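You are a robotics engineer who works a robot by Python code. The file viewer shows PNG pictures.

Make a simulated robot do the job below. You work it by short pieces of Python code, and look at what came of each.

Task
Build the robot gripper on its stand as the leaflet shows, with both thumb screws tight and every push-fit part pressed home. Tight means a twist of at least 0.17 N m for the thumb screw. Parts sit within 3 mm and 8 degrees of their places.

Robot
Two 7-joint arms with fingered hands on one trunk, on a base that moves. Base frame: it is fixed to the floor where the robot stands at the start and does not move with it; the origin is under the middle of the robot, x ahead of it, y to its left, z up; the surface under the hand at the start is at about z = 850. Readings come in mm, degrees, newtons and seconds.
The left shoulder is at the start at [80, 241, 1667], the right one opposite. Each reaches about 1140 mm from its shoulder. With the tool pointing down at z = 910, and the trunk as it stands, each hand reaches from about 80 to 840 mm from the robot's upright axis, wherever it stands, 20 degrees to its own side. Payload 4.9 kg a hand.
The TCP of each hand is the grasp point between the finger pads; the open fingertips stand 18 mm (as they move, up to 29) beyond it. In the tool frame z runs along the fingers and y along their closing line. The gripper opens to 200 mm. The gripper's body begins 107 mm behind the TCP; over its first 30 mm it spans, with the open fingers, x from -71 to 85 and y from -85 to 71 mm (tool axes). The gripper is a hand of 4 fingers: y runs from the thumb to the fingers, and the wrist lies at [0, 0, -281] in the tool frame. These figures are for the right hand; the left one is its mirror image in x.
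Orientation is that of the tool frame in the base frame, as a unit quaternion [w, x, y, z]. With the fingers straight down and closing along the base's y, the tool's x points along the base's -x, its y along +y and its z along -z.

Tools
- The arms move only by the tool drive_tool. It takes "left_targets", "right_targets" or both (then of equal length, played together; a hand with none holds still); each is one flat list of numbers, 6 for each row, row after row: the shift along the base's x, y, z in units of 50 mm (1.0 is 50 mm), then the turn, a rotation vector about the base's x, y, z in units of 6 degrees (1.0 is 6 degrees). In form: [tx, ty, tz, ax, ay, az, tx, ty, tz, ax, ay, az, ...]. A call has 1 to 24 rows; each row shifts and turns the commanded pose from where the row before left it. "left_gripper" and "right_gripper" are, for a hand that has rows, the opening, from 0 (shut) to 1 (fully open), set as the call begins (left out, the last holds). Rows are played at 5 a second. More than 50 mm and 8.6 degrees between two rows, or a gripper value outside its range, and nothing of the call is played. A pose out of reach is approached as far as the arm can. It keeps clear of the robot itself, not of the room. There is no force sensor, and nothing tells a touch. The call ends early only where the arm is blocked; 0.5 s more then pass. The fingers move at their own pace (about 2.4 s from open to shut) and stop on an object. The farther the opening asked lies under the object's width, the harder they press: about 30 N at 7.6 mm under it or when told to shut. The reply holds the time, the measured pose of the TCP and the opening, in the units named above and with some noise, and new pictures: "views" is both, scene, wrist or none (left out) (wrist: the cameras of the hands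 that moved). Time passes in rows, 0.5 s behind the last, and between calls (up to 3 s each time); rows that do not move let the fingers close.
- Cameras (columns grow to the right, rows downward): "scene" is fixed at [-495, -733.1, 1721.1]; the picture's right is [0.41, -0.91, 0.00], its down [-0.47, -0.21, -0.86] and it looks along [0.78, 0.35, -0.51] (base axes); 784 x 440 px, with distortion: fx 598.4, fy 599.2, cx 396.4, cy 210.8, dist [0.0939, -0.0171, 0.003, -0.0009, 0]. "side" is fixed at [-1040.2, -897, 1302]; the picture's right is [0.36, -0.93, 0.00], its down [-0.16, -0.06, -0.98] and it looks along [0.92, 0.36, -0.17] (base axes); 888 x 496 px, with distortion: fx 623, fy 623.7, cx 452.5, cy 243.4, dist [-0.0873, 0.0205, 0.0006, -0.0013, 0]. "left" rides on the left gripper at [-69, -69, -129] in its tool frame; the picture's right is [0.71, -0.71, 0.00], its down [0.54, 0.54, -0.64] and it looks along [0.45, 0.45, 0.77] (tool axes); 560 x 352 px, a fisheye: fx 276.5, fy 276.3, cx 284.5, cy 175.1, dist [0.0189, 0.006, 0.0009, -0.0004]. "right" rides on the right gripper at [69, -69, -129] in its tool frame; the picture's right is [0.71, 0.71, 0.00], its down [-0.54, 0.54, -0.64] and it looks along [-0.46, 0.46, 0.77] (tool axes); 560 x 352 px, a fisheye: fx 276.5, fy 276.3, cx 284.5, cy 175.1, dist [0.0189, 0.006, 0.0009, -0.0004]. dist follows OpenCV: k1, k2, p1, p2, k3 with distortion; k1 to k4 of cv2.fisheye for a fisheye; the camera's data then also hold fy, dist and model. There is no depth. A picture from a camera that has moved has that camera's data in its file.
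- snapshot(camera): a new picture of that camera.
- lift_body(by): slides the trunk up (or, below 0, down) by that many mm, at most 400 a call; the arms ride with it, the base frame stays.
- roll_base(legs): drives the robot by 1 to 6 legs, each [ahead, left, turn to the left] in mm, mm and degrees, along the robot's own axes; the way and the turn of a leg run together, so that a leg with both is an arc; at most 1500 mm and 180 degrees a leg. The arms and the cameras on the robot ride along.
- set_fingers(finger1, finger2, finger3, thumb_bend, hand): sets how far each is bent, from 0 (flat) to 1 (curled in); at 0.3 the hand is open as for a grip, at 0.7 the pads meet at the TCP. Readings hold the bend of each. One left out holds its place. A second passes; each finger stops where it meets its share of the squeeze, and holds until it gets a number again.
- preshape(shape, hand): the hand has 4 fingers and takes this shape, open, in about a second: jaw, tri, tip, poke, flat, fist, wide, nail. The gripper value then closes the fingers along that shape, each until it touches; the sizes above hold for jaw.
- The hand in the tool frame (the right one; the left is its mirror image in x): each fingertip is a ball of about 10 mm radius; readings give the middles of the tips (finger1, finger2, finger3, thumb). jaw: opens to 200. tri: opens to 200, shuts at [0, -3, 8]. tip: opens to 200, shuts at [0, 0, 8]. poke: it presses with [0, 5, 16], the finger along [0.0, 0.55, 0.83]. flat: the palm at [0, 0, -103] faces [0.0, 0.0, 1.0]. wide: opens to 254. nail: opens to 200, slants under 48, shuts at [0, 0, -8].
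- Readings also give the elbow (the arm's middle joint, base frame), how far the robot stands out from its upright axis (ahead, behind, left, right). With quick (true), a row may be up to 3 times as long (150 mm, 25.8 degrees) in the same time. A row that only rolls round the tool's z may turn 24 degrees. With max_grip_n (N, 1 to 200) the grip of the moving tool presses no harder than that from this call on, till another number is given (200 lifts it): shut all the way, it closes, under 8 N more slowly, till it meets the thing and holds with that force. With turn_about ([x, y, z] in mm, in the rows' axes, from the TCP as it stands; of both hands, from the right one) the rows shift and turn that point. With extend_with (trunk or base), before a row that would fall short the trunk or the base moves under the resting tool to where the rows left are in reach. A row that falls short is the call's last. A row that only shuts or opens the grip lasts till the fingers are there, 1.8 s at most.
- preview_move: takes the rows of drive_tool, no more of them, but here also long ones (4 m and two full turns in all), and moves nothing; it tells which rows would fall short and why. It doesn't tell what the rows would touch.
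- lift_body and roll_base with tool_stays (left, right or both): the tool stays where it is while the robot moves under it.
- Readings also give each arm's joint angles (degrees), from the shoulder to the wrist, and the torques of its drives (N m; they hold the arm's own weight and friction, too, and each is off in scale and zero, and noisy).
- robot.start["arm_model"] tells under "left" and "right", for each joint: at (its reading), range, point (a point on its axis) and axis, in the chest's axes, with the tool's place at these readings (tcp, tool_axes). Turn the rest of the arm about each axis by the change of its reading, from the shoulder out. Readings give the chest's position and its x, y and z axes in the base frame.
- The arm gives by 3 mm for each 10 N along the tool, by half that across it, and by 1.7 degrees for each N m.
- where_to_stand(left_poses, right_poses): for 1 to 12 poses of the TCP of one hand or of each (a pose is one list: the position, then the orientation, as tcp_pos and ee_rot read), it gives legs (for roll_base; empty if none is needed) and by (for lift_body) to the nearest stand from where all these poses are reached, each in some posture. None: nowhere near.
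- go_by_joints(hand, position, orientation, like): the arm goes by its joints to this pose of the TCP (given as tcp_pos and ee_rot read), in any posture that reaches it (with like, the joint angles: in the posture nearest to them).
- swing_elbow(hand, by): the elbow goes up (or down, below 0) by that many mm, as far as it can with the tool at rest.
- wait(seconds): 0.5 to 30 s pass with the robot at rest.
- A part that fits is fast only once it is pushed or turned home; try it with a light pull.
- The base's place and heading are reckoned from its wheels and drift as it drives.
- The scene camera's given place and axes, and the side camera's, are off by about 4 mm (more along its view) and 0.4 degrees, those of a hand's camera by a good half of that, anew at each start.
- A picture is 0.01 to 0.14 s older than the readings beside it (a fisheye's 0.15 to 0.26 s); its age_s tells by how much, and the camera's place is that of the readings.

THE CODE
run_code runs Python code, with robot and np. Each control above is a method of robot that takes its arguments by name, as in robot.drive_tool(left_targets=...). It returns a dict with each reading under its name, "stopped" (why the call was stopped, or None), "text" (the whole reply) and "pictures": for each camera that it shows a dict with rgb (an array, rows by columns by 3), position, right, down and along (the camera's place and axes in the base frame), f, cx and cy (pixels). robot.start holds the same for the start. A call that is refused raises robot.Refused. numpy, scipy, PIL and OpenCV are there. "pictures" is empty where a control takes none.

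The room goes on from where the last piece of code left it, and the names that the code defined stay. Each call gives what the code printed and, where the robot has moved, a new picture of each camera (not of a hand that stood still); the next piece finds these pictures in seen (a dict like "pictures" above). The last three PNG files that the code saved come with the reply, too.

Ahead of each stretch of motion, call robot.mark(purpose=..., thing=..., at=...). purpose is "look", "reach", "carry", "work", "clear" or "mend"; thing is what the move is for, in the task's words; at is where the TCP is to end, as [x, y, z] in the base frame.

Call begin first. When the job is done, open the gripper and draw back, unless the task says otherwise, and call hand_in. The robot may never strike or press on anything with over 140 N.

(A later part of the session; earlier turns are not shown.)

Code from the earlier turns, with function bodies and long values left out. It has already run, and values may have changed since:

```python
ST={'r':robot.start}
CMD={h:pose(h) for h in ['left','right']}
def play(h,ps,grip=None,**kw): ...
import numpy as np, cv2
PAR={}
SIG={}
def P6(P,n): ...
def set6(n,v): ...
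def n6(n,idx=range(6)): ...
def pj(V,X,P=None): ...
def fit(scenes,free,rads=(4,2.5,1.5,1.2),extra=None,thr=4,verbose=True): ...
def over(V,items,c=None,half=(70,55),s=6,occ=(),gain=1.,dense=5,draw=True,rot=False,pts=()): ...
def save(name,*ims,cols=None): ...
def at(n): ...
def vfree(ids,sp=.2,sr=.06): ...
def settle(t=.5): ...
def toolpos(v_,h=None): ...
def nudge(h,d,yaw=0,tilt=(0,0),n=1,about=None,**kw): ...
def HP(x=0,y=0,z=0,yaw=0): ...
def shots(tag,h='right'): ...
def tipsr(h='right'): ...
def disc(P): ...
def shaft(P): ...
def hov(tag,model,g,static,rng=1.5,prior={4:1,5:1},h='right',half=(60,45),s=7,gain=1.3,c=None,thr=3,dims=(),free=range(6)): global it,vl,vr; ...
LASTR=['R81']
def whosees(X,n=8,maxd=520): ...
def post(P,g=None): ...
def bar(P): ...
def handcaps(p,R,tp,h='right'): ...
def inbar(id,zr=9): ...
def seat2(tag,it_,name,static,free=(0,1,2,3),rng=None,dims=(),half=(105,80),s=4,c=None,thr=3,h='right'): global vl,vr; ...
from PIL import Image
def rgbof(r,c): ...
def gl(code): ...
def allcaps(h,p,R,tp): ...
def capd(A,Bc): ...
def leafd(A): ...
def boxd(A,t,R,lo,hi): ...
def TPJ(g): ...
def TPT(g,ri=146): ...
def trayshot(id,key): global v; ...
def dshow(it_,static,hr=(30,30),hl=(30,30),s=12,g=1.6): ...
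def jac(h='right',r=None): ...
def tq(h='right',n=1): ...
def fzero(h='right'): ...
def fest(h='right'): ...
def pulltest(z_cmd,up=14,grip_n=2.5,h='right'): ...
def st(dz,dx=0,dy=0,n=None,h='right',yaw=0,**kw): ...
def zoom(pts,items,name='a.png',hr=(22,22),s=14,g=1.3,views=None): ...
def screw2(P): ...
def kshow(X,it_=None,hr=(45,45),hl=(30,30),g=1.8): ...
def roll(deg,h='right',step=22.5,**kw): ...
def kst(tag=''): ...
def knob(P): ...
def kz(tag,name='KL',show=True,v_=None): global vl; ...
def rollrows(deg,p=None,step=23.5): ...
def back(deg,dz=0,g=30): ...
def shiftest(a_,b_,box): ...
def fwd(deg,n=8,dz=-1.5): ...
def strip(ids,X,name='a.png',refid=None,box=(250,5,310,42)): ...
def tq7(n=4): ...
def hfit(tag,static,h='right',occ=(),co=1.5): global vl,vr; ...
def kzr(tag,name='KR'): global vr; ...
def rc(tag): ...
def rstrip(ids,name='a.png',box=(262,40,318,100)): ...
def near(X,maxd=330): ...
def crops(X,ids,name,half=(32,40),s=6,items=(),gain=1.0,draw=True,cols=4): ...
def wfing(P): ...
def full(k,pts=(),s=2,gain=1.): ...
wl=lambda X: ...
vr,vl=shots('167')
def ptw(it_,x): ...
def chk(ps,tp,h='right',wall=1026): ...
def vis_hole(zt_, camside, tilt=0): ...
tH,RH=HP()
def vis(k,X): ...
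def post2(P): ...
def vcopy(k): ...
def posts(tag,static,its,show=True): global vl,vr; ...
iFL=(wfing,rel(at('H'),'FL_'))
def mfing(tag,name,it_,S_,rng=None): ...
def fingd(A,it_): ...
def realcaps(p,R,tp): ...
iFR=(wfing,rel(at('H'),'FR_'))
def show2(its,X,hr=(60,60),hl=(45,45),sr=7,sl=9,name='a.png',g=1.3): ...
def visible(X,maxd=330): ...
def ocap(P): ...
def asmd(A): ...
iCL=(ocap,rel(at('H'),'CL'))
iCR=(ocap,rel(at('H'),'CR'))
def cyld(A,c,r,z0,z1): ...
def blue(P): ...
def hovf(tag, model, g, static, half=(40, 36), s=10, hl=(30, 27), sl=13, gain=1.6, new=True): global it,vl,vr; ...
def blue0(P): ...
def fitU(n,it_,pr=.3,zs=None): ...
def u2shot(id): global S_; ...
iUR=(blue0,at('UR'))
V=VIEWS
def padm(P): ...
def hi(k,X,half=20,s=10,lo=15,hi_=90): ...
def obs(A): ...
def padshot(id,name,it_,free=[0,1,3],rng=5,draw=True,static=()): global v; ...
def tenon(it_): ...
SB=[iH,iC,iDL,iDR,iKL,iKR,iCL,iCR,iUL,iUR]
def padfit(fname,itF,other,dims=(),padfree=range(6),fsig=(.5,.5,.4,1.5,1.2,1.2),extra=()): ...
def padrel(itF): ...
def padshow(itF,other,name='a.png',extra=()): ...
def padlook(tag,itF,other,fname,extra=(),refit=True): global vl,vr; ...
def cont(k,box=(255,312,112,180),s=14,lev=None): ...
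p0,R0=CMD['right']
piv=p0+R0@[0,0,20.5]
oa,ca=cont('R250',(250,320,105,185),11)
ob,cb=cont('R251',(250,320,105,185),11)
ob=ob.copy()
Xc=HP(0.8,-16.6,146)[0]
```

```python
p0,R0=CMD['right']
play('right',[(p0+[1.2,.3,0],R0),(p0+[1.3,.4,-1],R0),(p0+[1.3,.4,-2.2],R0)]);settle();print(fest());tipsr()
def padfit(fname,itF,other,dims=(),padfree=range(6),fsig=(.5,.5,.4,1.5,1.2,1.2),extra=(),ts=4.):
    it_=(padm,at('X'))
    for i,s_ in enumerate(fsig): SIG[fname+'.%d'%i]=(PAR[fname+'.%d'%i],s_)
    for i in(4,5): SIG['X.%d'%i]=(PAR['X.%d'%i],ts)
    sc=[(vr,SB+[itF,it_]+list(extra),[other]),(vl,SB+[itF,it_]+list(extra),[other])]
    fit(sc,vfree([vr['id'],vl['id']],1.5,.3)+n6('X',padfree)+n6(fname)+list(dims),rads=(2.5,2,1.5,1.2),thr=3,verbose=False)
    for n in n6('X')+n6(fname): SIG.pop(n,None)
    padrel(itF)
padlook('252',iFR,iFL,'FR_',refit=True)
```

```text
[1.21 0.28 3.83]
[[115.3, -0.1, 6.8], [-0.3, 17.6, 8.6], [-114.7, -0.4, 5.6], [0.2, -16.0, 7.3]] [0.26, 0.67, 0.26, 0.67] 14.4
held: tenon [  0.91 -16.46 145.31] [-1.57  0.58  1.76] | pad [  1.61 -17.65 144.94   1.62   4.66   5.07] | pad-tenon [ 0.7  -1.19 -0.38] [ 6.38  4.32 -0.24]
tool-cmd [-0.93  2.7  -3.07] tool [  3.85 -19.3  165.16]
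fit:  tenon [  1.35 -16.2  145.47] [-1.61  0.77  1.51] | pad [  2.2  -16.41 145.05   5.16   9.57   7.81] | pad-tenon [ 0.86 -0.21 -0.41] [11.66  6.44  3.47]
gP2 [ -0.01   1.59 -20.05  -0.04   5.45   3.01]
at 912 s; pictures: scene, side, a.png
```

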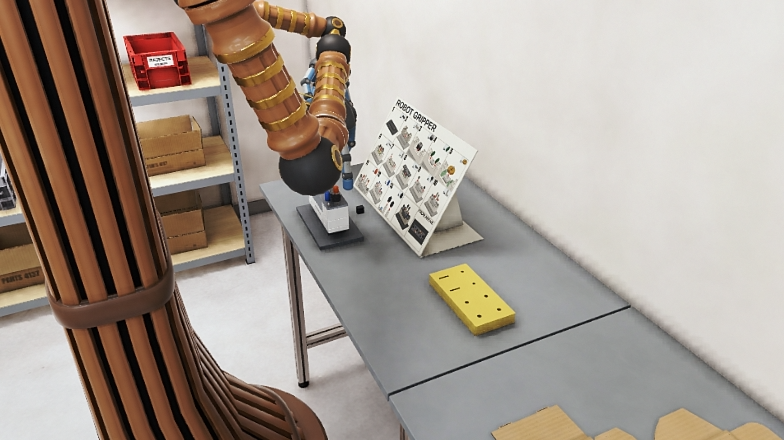

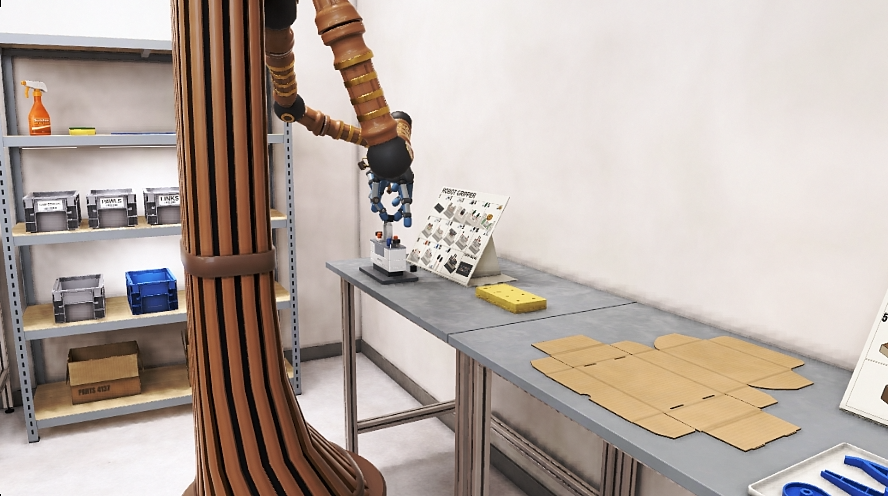

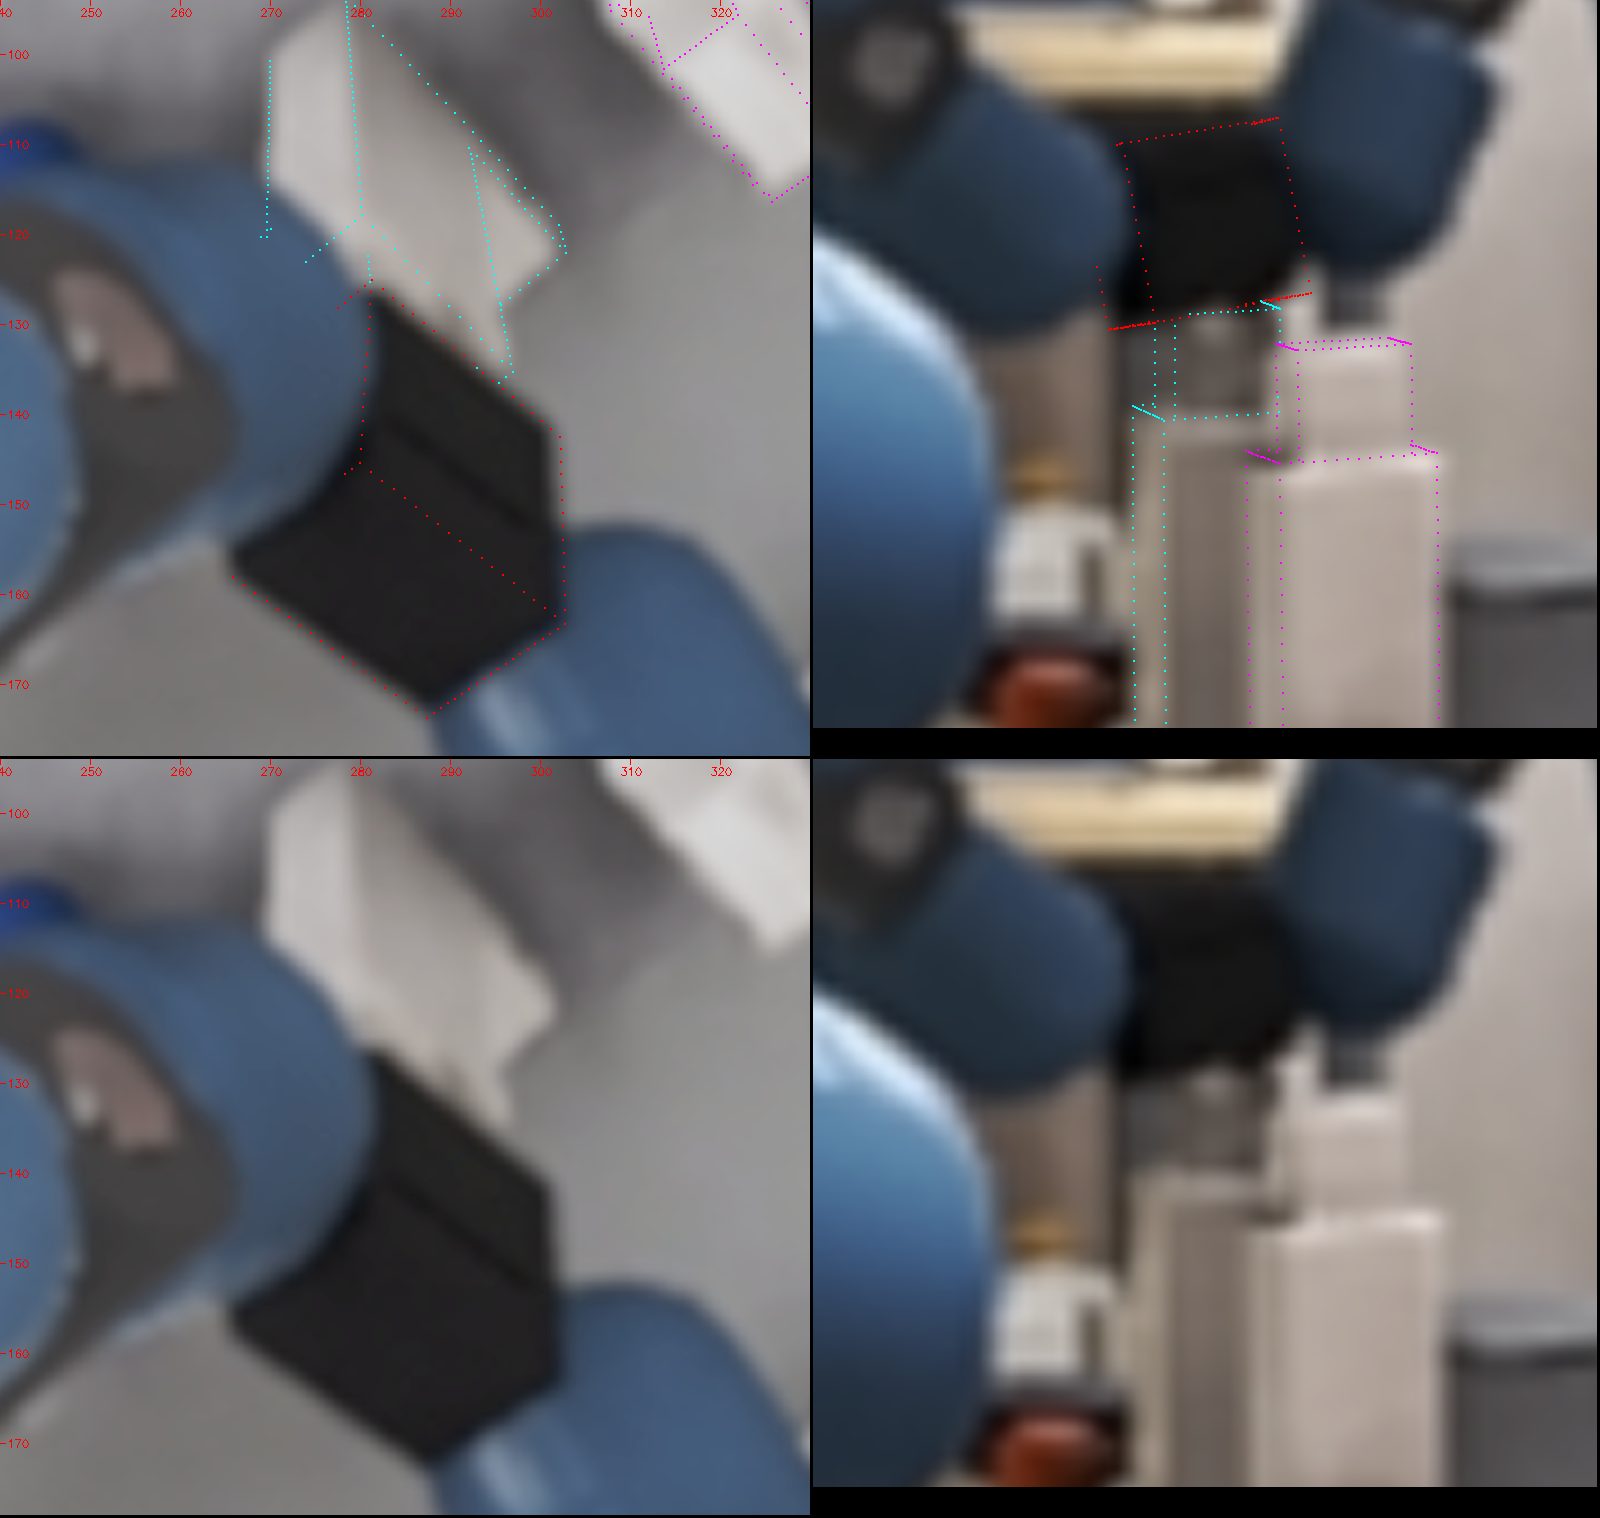

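```python
p0,R0=CMD['right']
play('right',[(p0+[-.6,.9,0],R0),(p0+[-1.1,1.7,0],R0),(p0+[-1.5,2.3,0],R0)]);settle();print(fest());tipsr()
padlook('253',iFR,iFL,'FR_',refit=True)
```

```text
[ 0.63 -0.23  3.46]
[[115.3, -0.1, 6.8], [-0.8, 18.0, 7.9], [-114.7, -0.4, 5.6], [0.2, -16.0, 7.3]] [0.26, 0.67, 0.26, 0.67] 13.4
held: tenon [  1.35 -16.2  145.47] [-1.61  0.77  1.51] | pad [  0.95 -16.11 144.81   1.57   4.59   5.13] | pad-tenon [-0.4   0.09 -0.65] [ 6.35  4.18 -0.05]
tool-cmd [-0.02  1.98 -3.19] tool [  3.2  -17.75 165.04]
fit:  tenon [  1.28 -15.96 145.45] [-1.77  0.81  1.6 ] | pad [  1.48 -16.05 144.95   3.79   6.25   6.87] | pad-tenon [ 0.2  -0.09 -0.5 ] [8.36 5.74 2.04]
gP2 [  0.06   0.39 -20.26  -1.44   2.16   2.4 ]
at 914 s; pictures: scene, side, a.png
```

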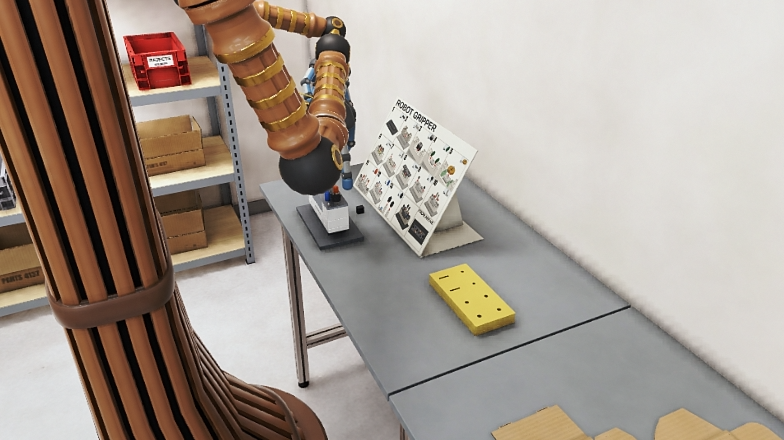

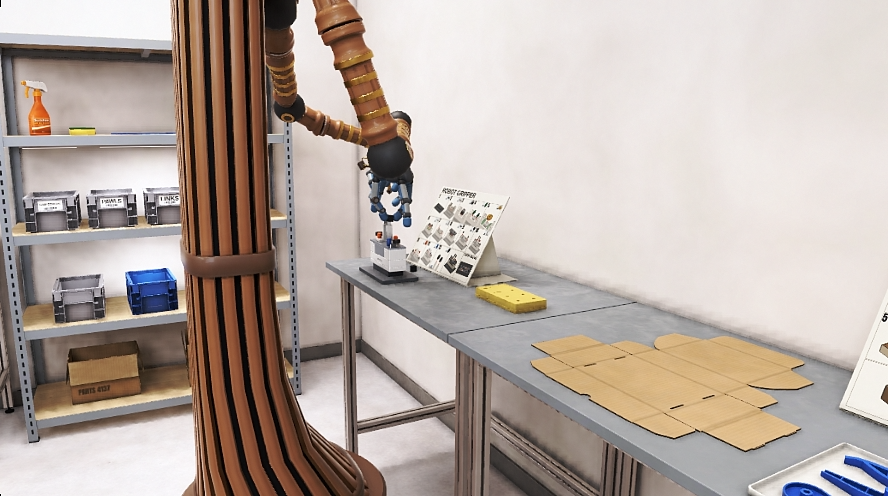

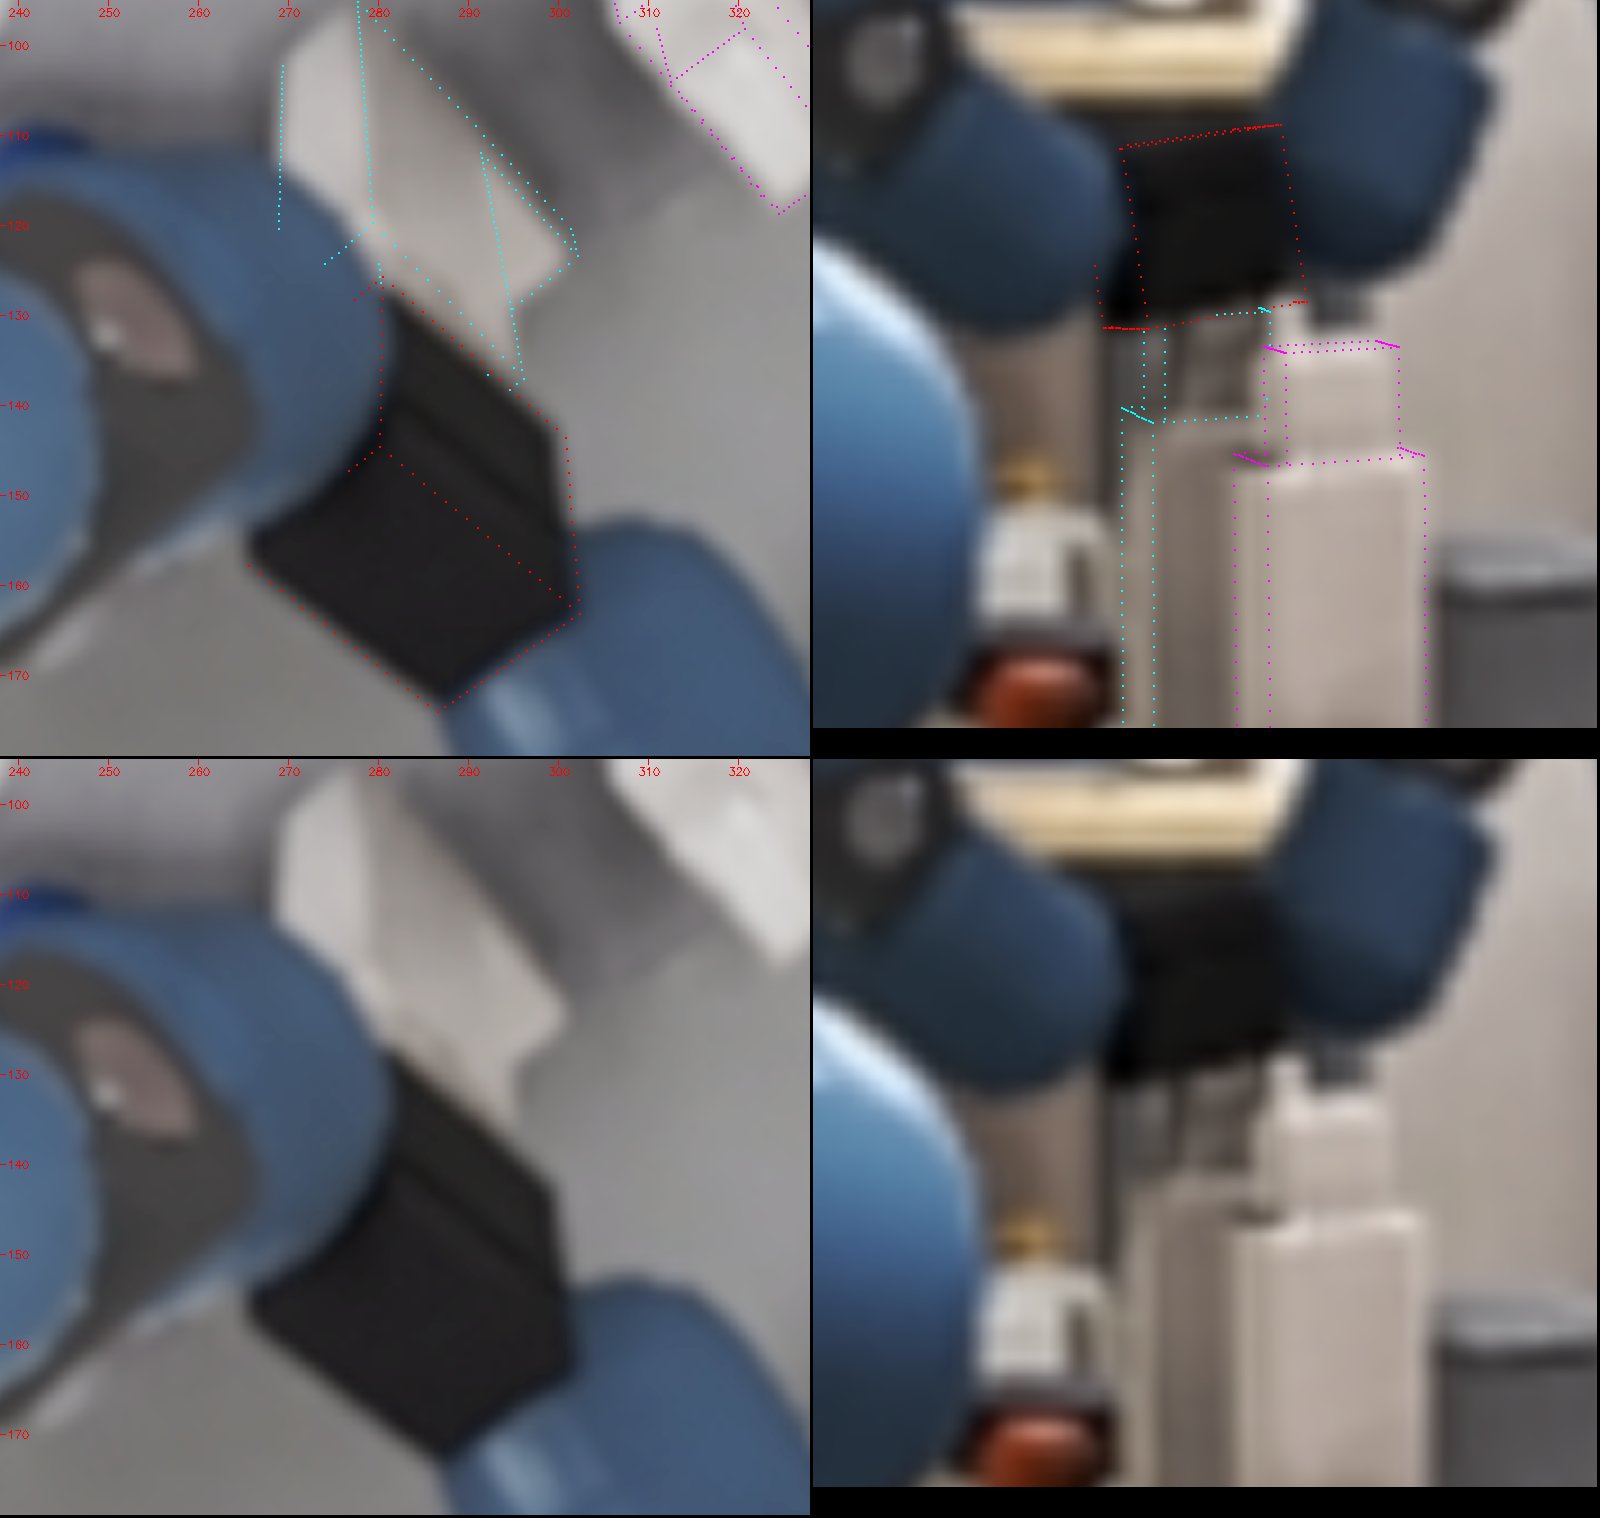

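```python
p0,R0=CMD['right']
play('right',[(p0+[0,0,.4],R0),(p0+[0,0,.4],R0),(p0+[-.3,.5,.4],R0),(p0+[-.6,1.0,.4],R0),(p0+[-.9,1.4,.4],R0)],0,max_grip_n=20);settle();print(fest());tipsr()
set6('gP',P6(PAR,'gP2'))
padlook('254',iFR,iFL,'FR_',refit=True)
```

```text
[ 0.6  -0.75  1.88]
[[115.7, -0.3, 6.3], [0.2, 16.5, 7.8], [-116.5, 0.3, 6.1], [0.2, -15.1, 8.5]] [0.26, 0.67, 0.26, 0.67] 14.9
held: tenon [  1.28 -15.96 145.45] [-1.77  0.81  1.6 ] | pad [  0.49 -14.53 144.58   3.8    6.16   6.93] | pad-tenon [-0.79  1.42 -0.87] [8.27 5.8  2.05]
tool-cmd [-0.28  1.94 -3.93] tool [  1.99 -16.42 164.7 ]
fit:  tenon [  1.03 -16.58 145.58] [-1.18  0.62  1.4 ] | pad [  0.42 -15.43 144.98   4.59   2.55   6.95] | pad-tenon [-0.61  1.15 -0.6 ] [4.14 6.17 3.1 ]
gP2 [  0.08  -0.17 -19.94  -0.86  -1.57   2.83]
at 915 s; pictures: scene, side, a.png
```

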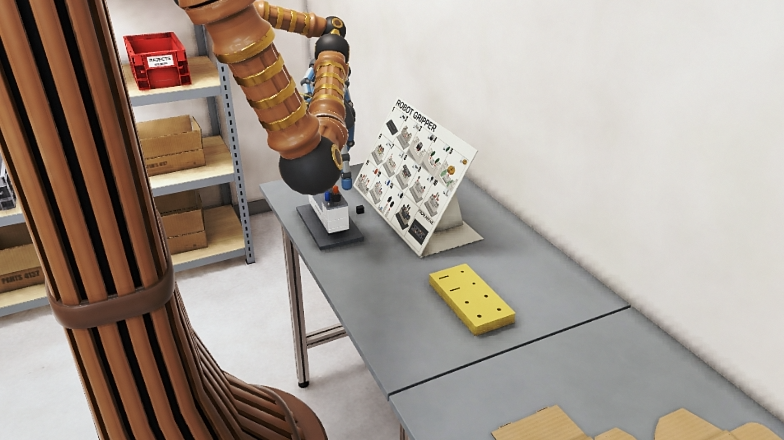

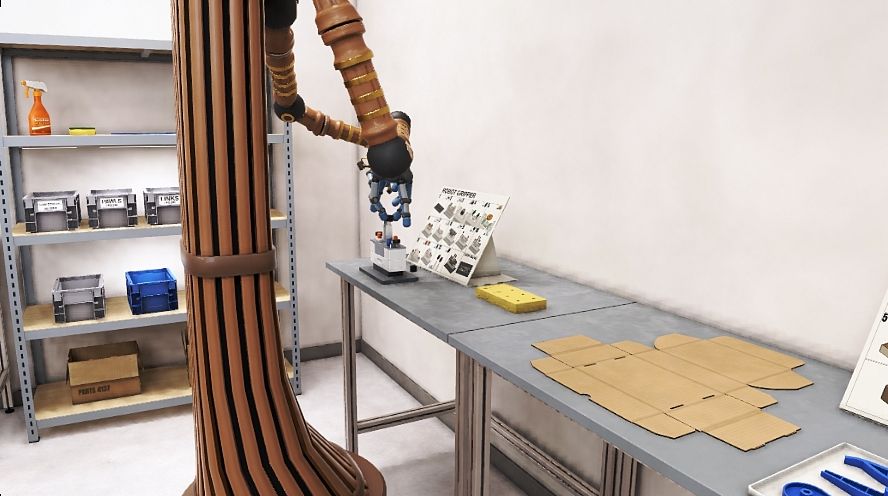

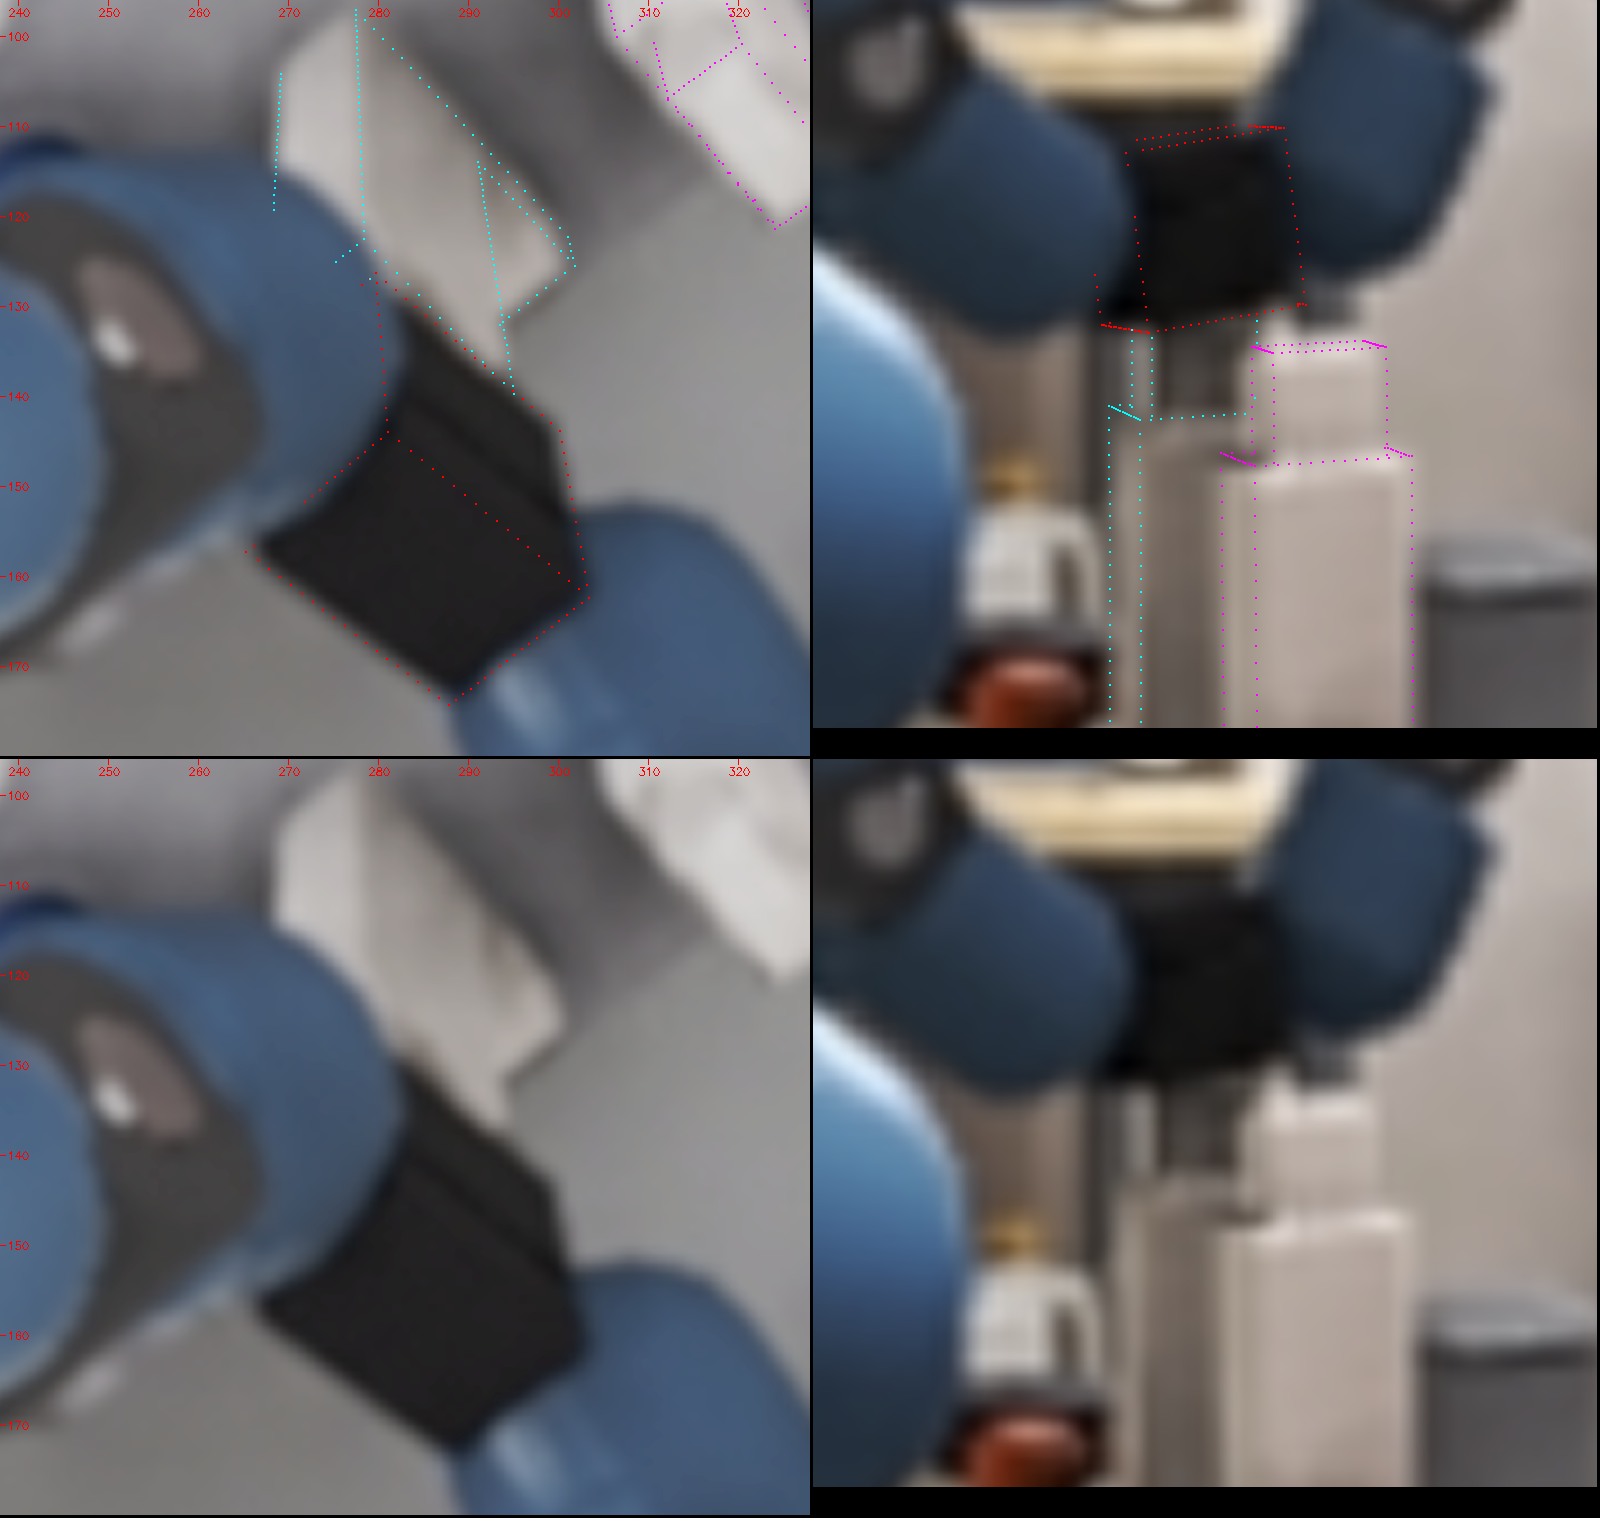

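```python
fzero()
p0,R0=CMD['right'];piv=p0+R0@[0,0,20]
nudge('right',[.2,-.2,-3.],yaw=-1.2,tilt=(-.8,-1.5),about=piv);settle();print(fest());tipsr()
set6('gP',P6(PAR,'gP2'))
padlook('255',iFR,iFL,'FR_',refit=True)
```

```text
[ 0.83  1.71 -0.01]
[[115.7, -0.3, 6.3], [0.2, 16.5, 7.8], [-116.5, 0.3, 6.1], [0.2, -15.1, 8.5]] [0.26, 0.67, 0.26, 0.67] 15.0
held: tenon [  1.03 -16.58 145.58] [-1.18  0.62  1.4 ] | pad [  1.46 -14.55 142.59   3.22   1.95   5.16] | pad-tenon [ 0.43  2.03 -2.99] [3.37 4.43 1.75]
tool-cmd [ 0.32  2.62 -3.2 ] tool [  2.22 -15.68 162.48]
fit:  tenon [  2.09 -16.05 145.69] [-1.38  1.16  0.61] | pad [  1.6  -12.52 142.42   3.    13.02   5.38] | pad-tenon [-0.49  3.53 -3.26] [14.66  3.53  2.19]
gP2 [  0.68   2.09 -20.41  -0.9    9.32   2.44]
at 922 s; pictures: scene, side, a.png
```

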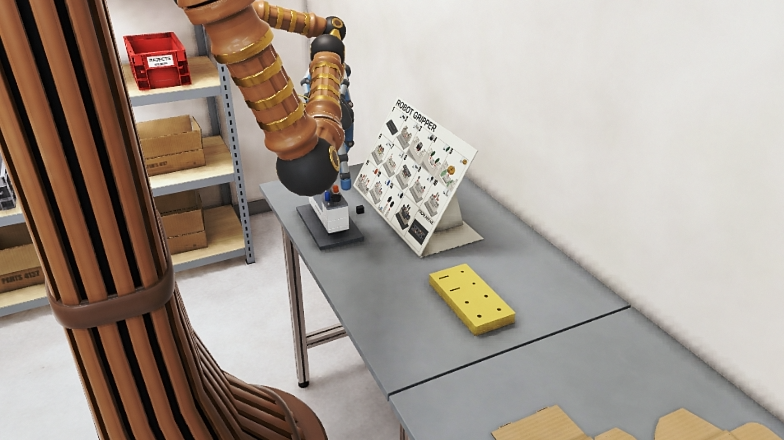

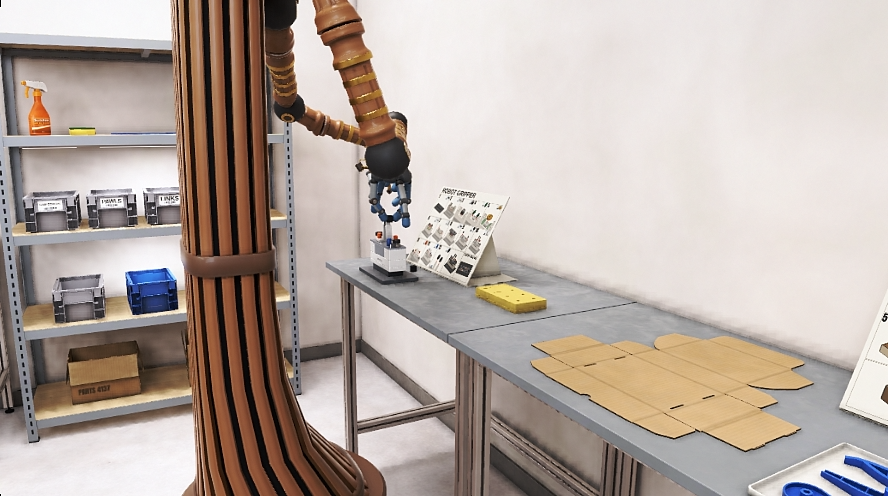

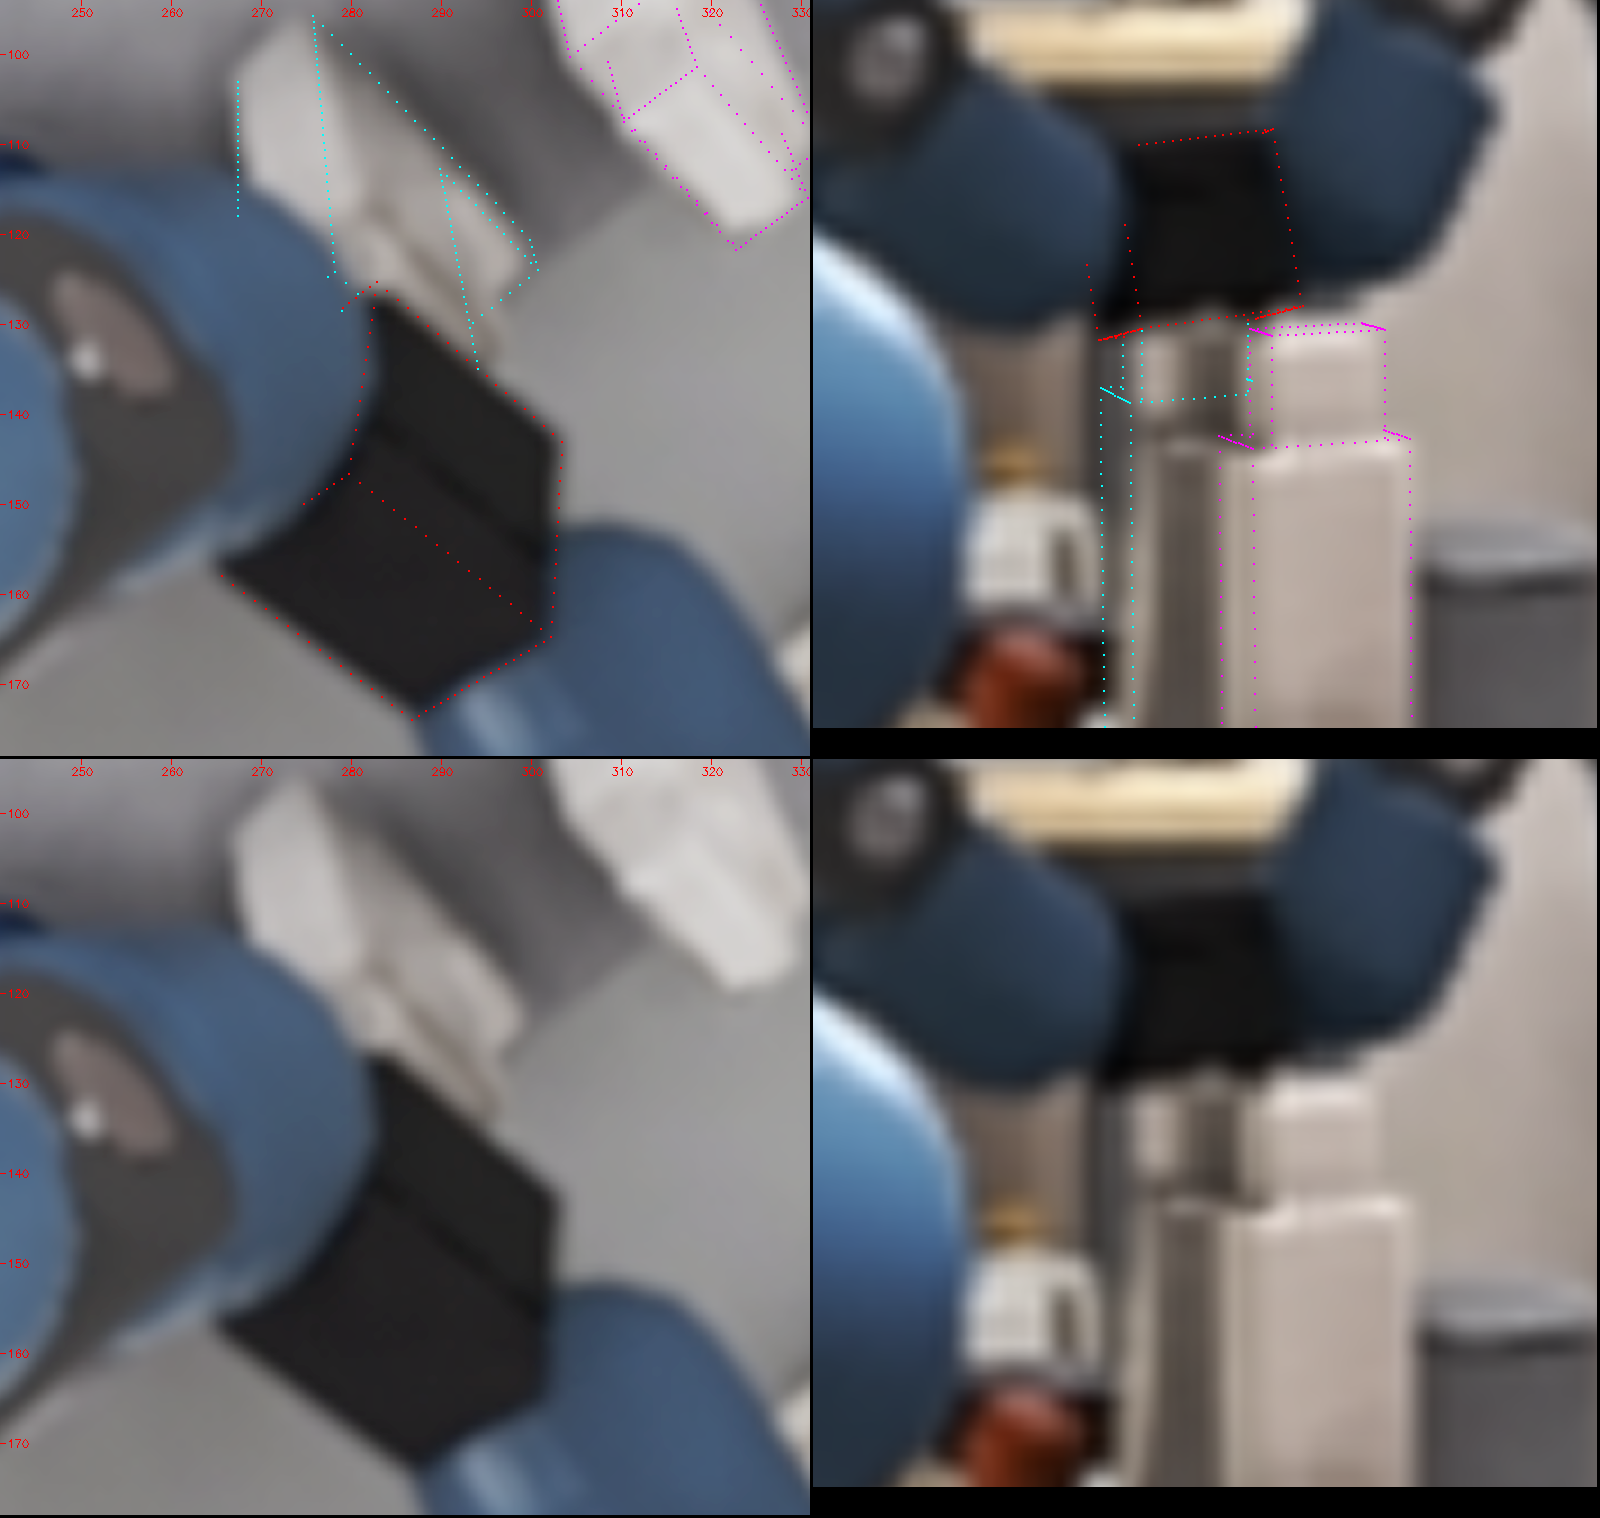

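```python
print(ST['r']['text'][:1500])
Xc=HP(3,-22,115)[0]
save('a.png',*[over(V[k],[iFR,iFL,iCR,iCL,iUR],c=pj(V[k],Xc[None])[0],half=(38,48),s=9,rot=True,draw=d,gain=1.3) for k,d in[('L254',False),('L255',False),('L255',True)]],cols=3)
save('b.png',*[over(V[k],[iFR,iFL,iCR,iCL,iUR],c=(290,105),half=(70,70),s=6,draw=d,gain=1.2) for k,d in[('R254',False),('R255',False)]],cols=2)
```

```text
time_s: 917.0
left_tcp_pos: [920.7, 128.7, 1087.9]
left_ee_rot: [-0.448, -0.499, 0.737, 0.088]
left_finger_gap: 70.5
left_shape: jaw
left_bend: [0.56, 0.56, 0.56, 0.56]
left_fingertips: [[-44.0, 0.5, 8.0], [-0.4, 45.0, 7.2], [45.0, 0.4, 8.8], [0.1, -43.9, 8.0]]
left_joint angles: [-101.6, -53.5, 81.3, 73.3, 104.7, -98.3, -162.5]
left_joint torques: [1.03, -26.27, 8.45, 6.91, 1.26, -1.11, 0.04]
left_elbow: [817.9, 458.6, 1396.8]
right_tcp_pos: [691.7, -8.5, 1049.9]
right_ee_rot: [-0.032, 0.897, 0.44, 0.026]
right_finger_gap: 15.0
right_shape: tip
right_bend: [0.26, 0.67, 0.26, 0.67]
right_fingertips: [[115.7, -0.3, 6.3], [0.2, 16.5, 7.8], [-116.5, 0.3, 6.1], [0.2, -15.1, 8.5]]
right_joint angles: [18.5, 18.6, -80.4, 105.0, 22.9, -104.1, 65.5]
right_joint torques: [1.17, 12.63, 5.79, 6.35, -0.37, -0.18, -0.22]
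right_elbow: [315.2, -202.2, 1244.3]
trunk travel left (down, up): [-685.0, 155.0]
robot x, y, heading: [295.6, 140.4, -40.3]
stands out: [642.0, 300.0, 685.0, 336.0]
chest position: [302.2, 141.1, 1666.2]
chest axes: [[0.761, -0.6487, -0.003], [0.6487, 0.761, -0.0024], [0.0038, -0.0001, 1.0]]
at 922 s; pictures: b.png
```

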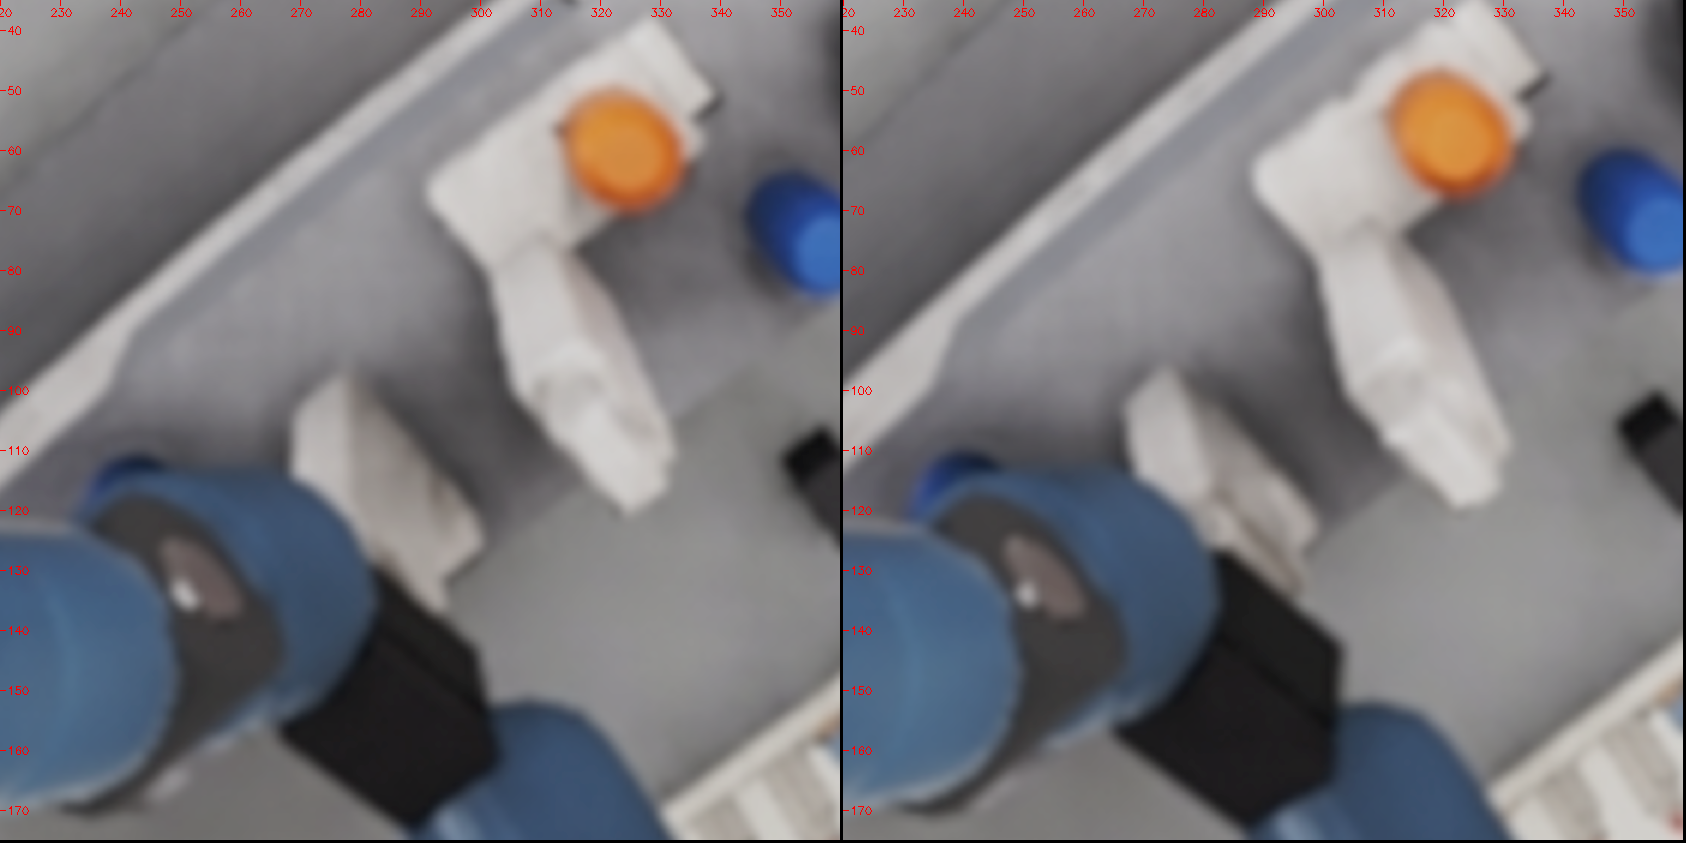

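```python
vr,vl=shots('256');set6('v_R256',P6(PAR,'v_R255'));LASTR[0]='R256'
Xc=HP(3,-22,115)[0]
save('c.png',*[over(V[k],[iFR,iFL,iCR,iCL,iUR],c=pj(V[k],Xc[None])[0],half=(34,48),s=9,rot=True,draw=False,gain=1.3) for k in['L254','L255','L256']],cols=3)
save('d.png',*[over(V[k],[],c=(290,125),half=(50,55),s=8,draw=False,gain=1.2) for k in['R255','R256']],cols=2)
```

```text
at 922 s; pictures: c.png, d.png
```

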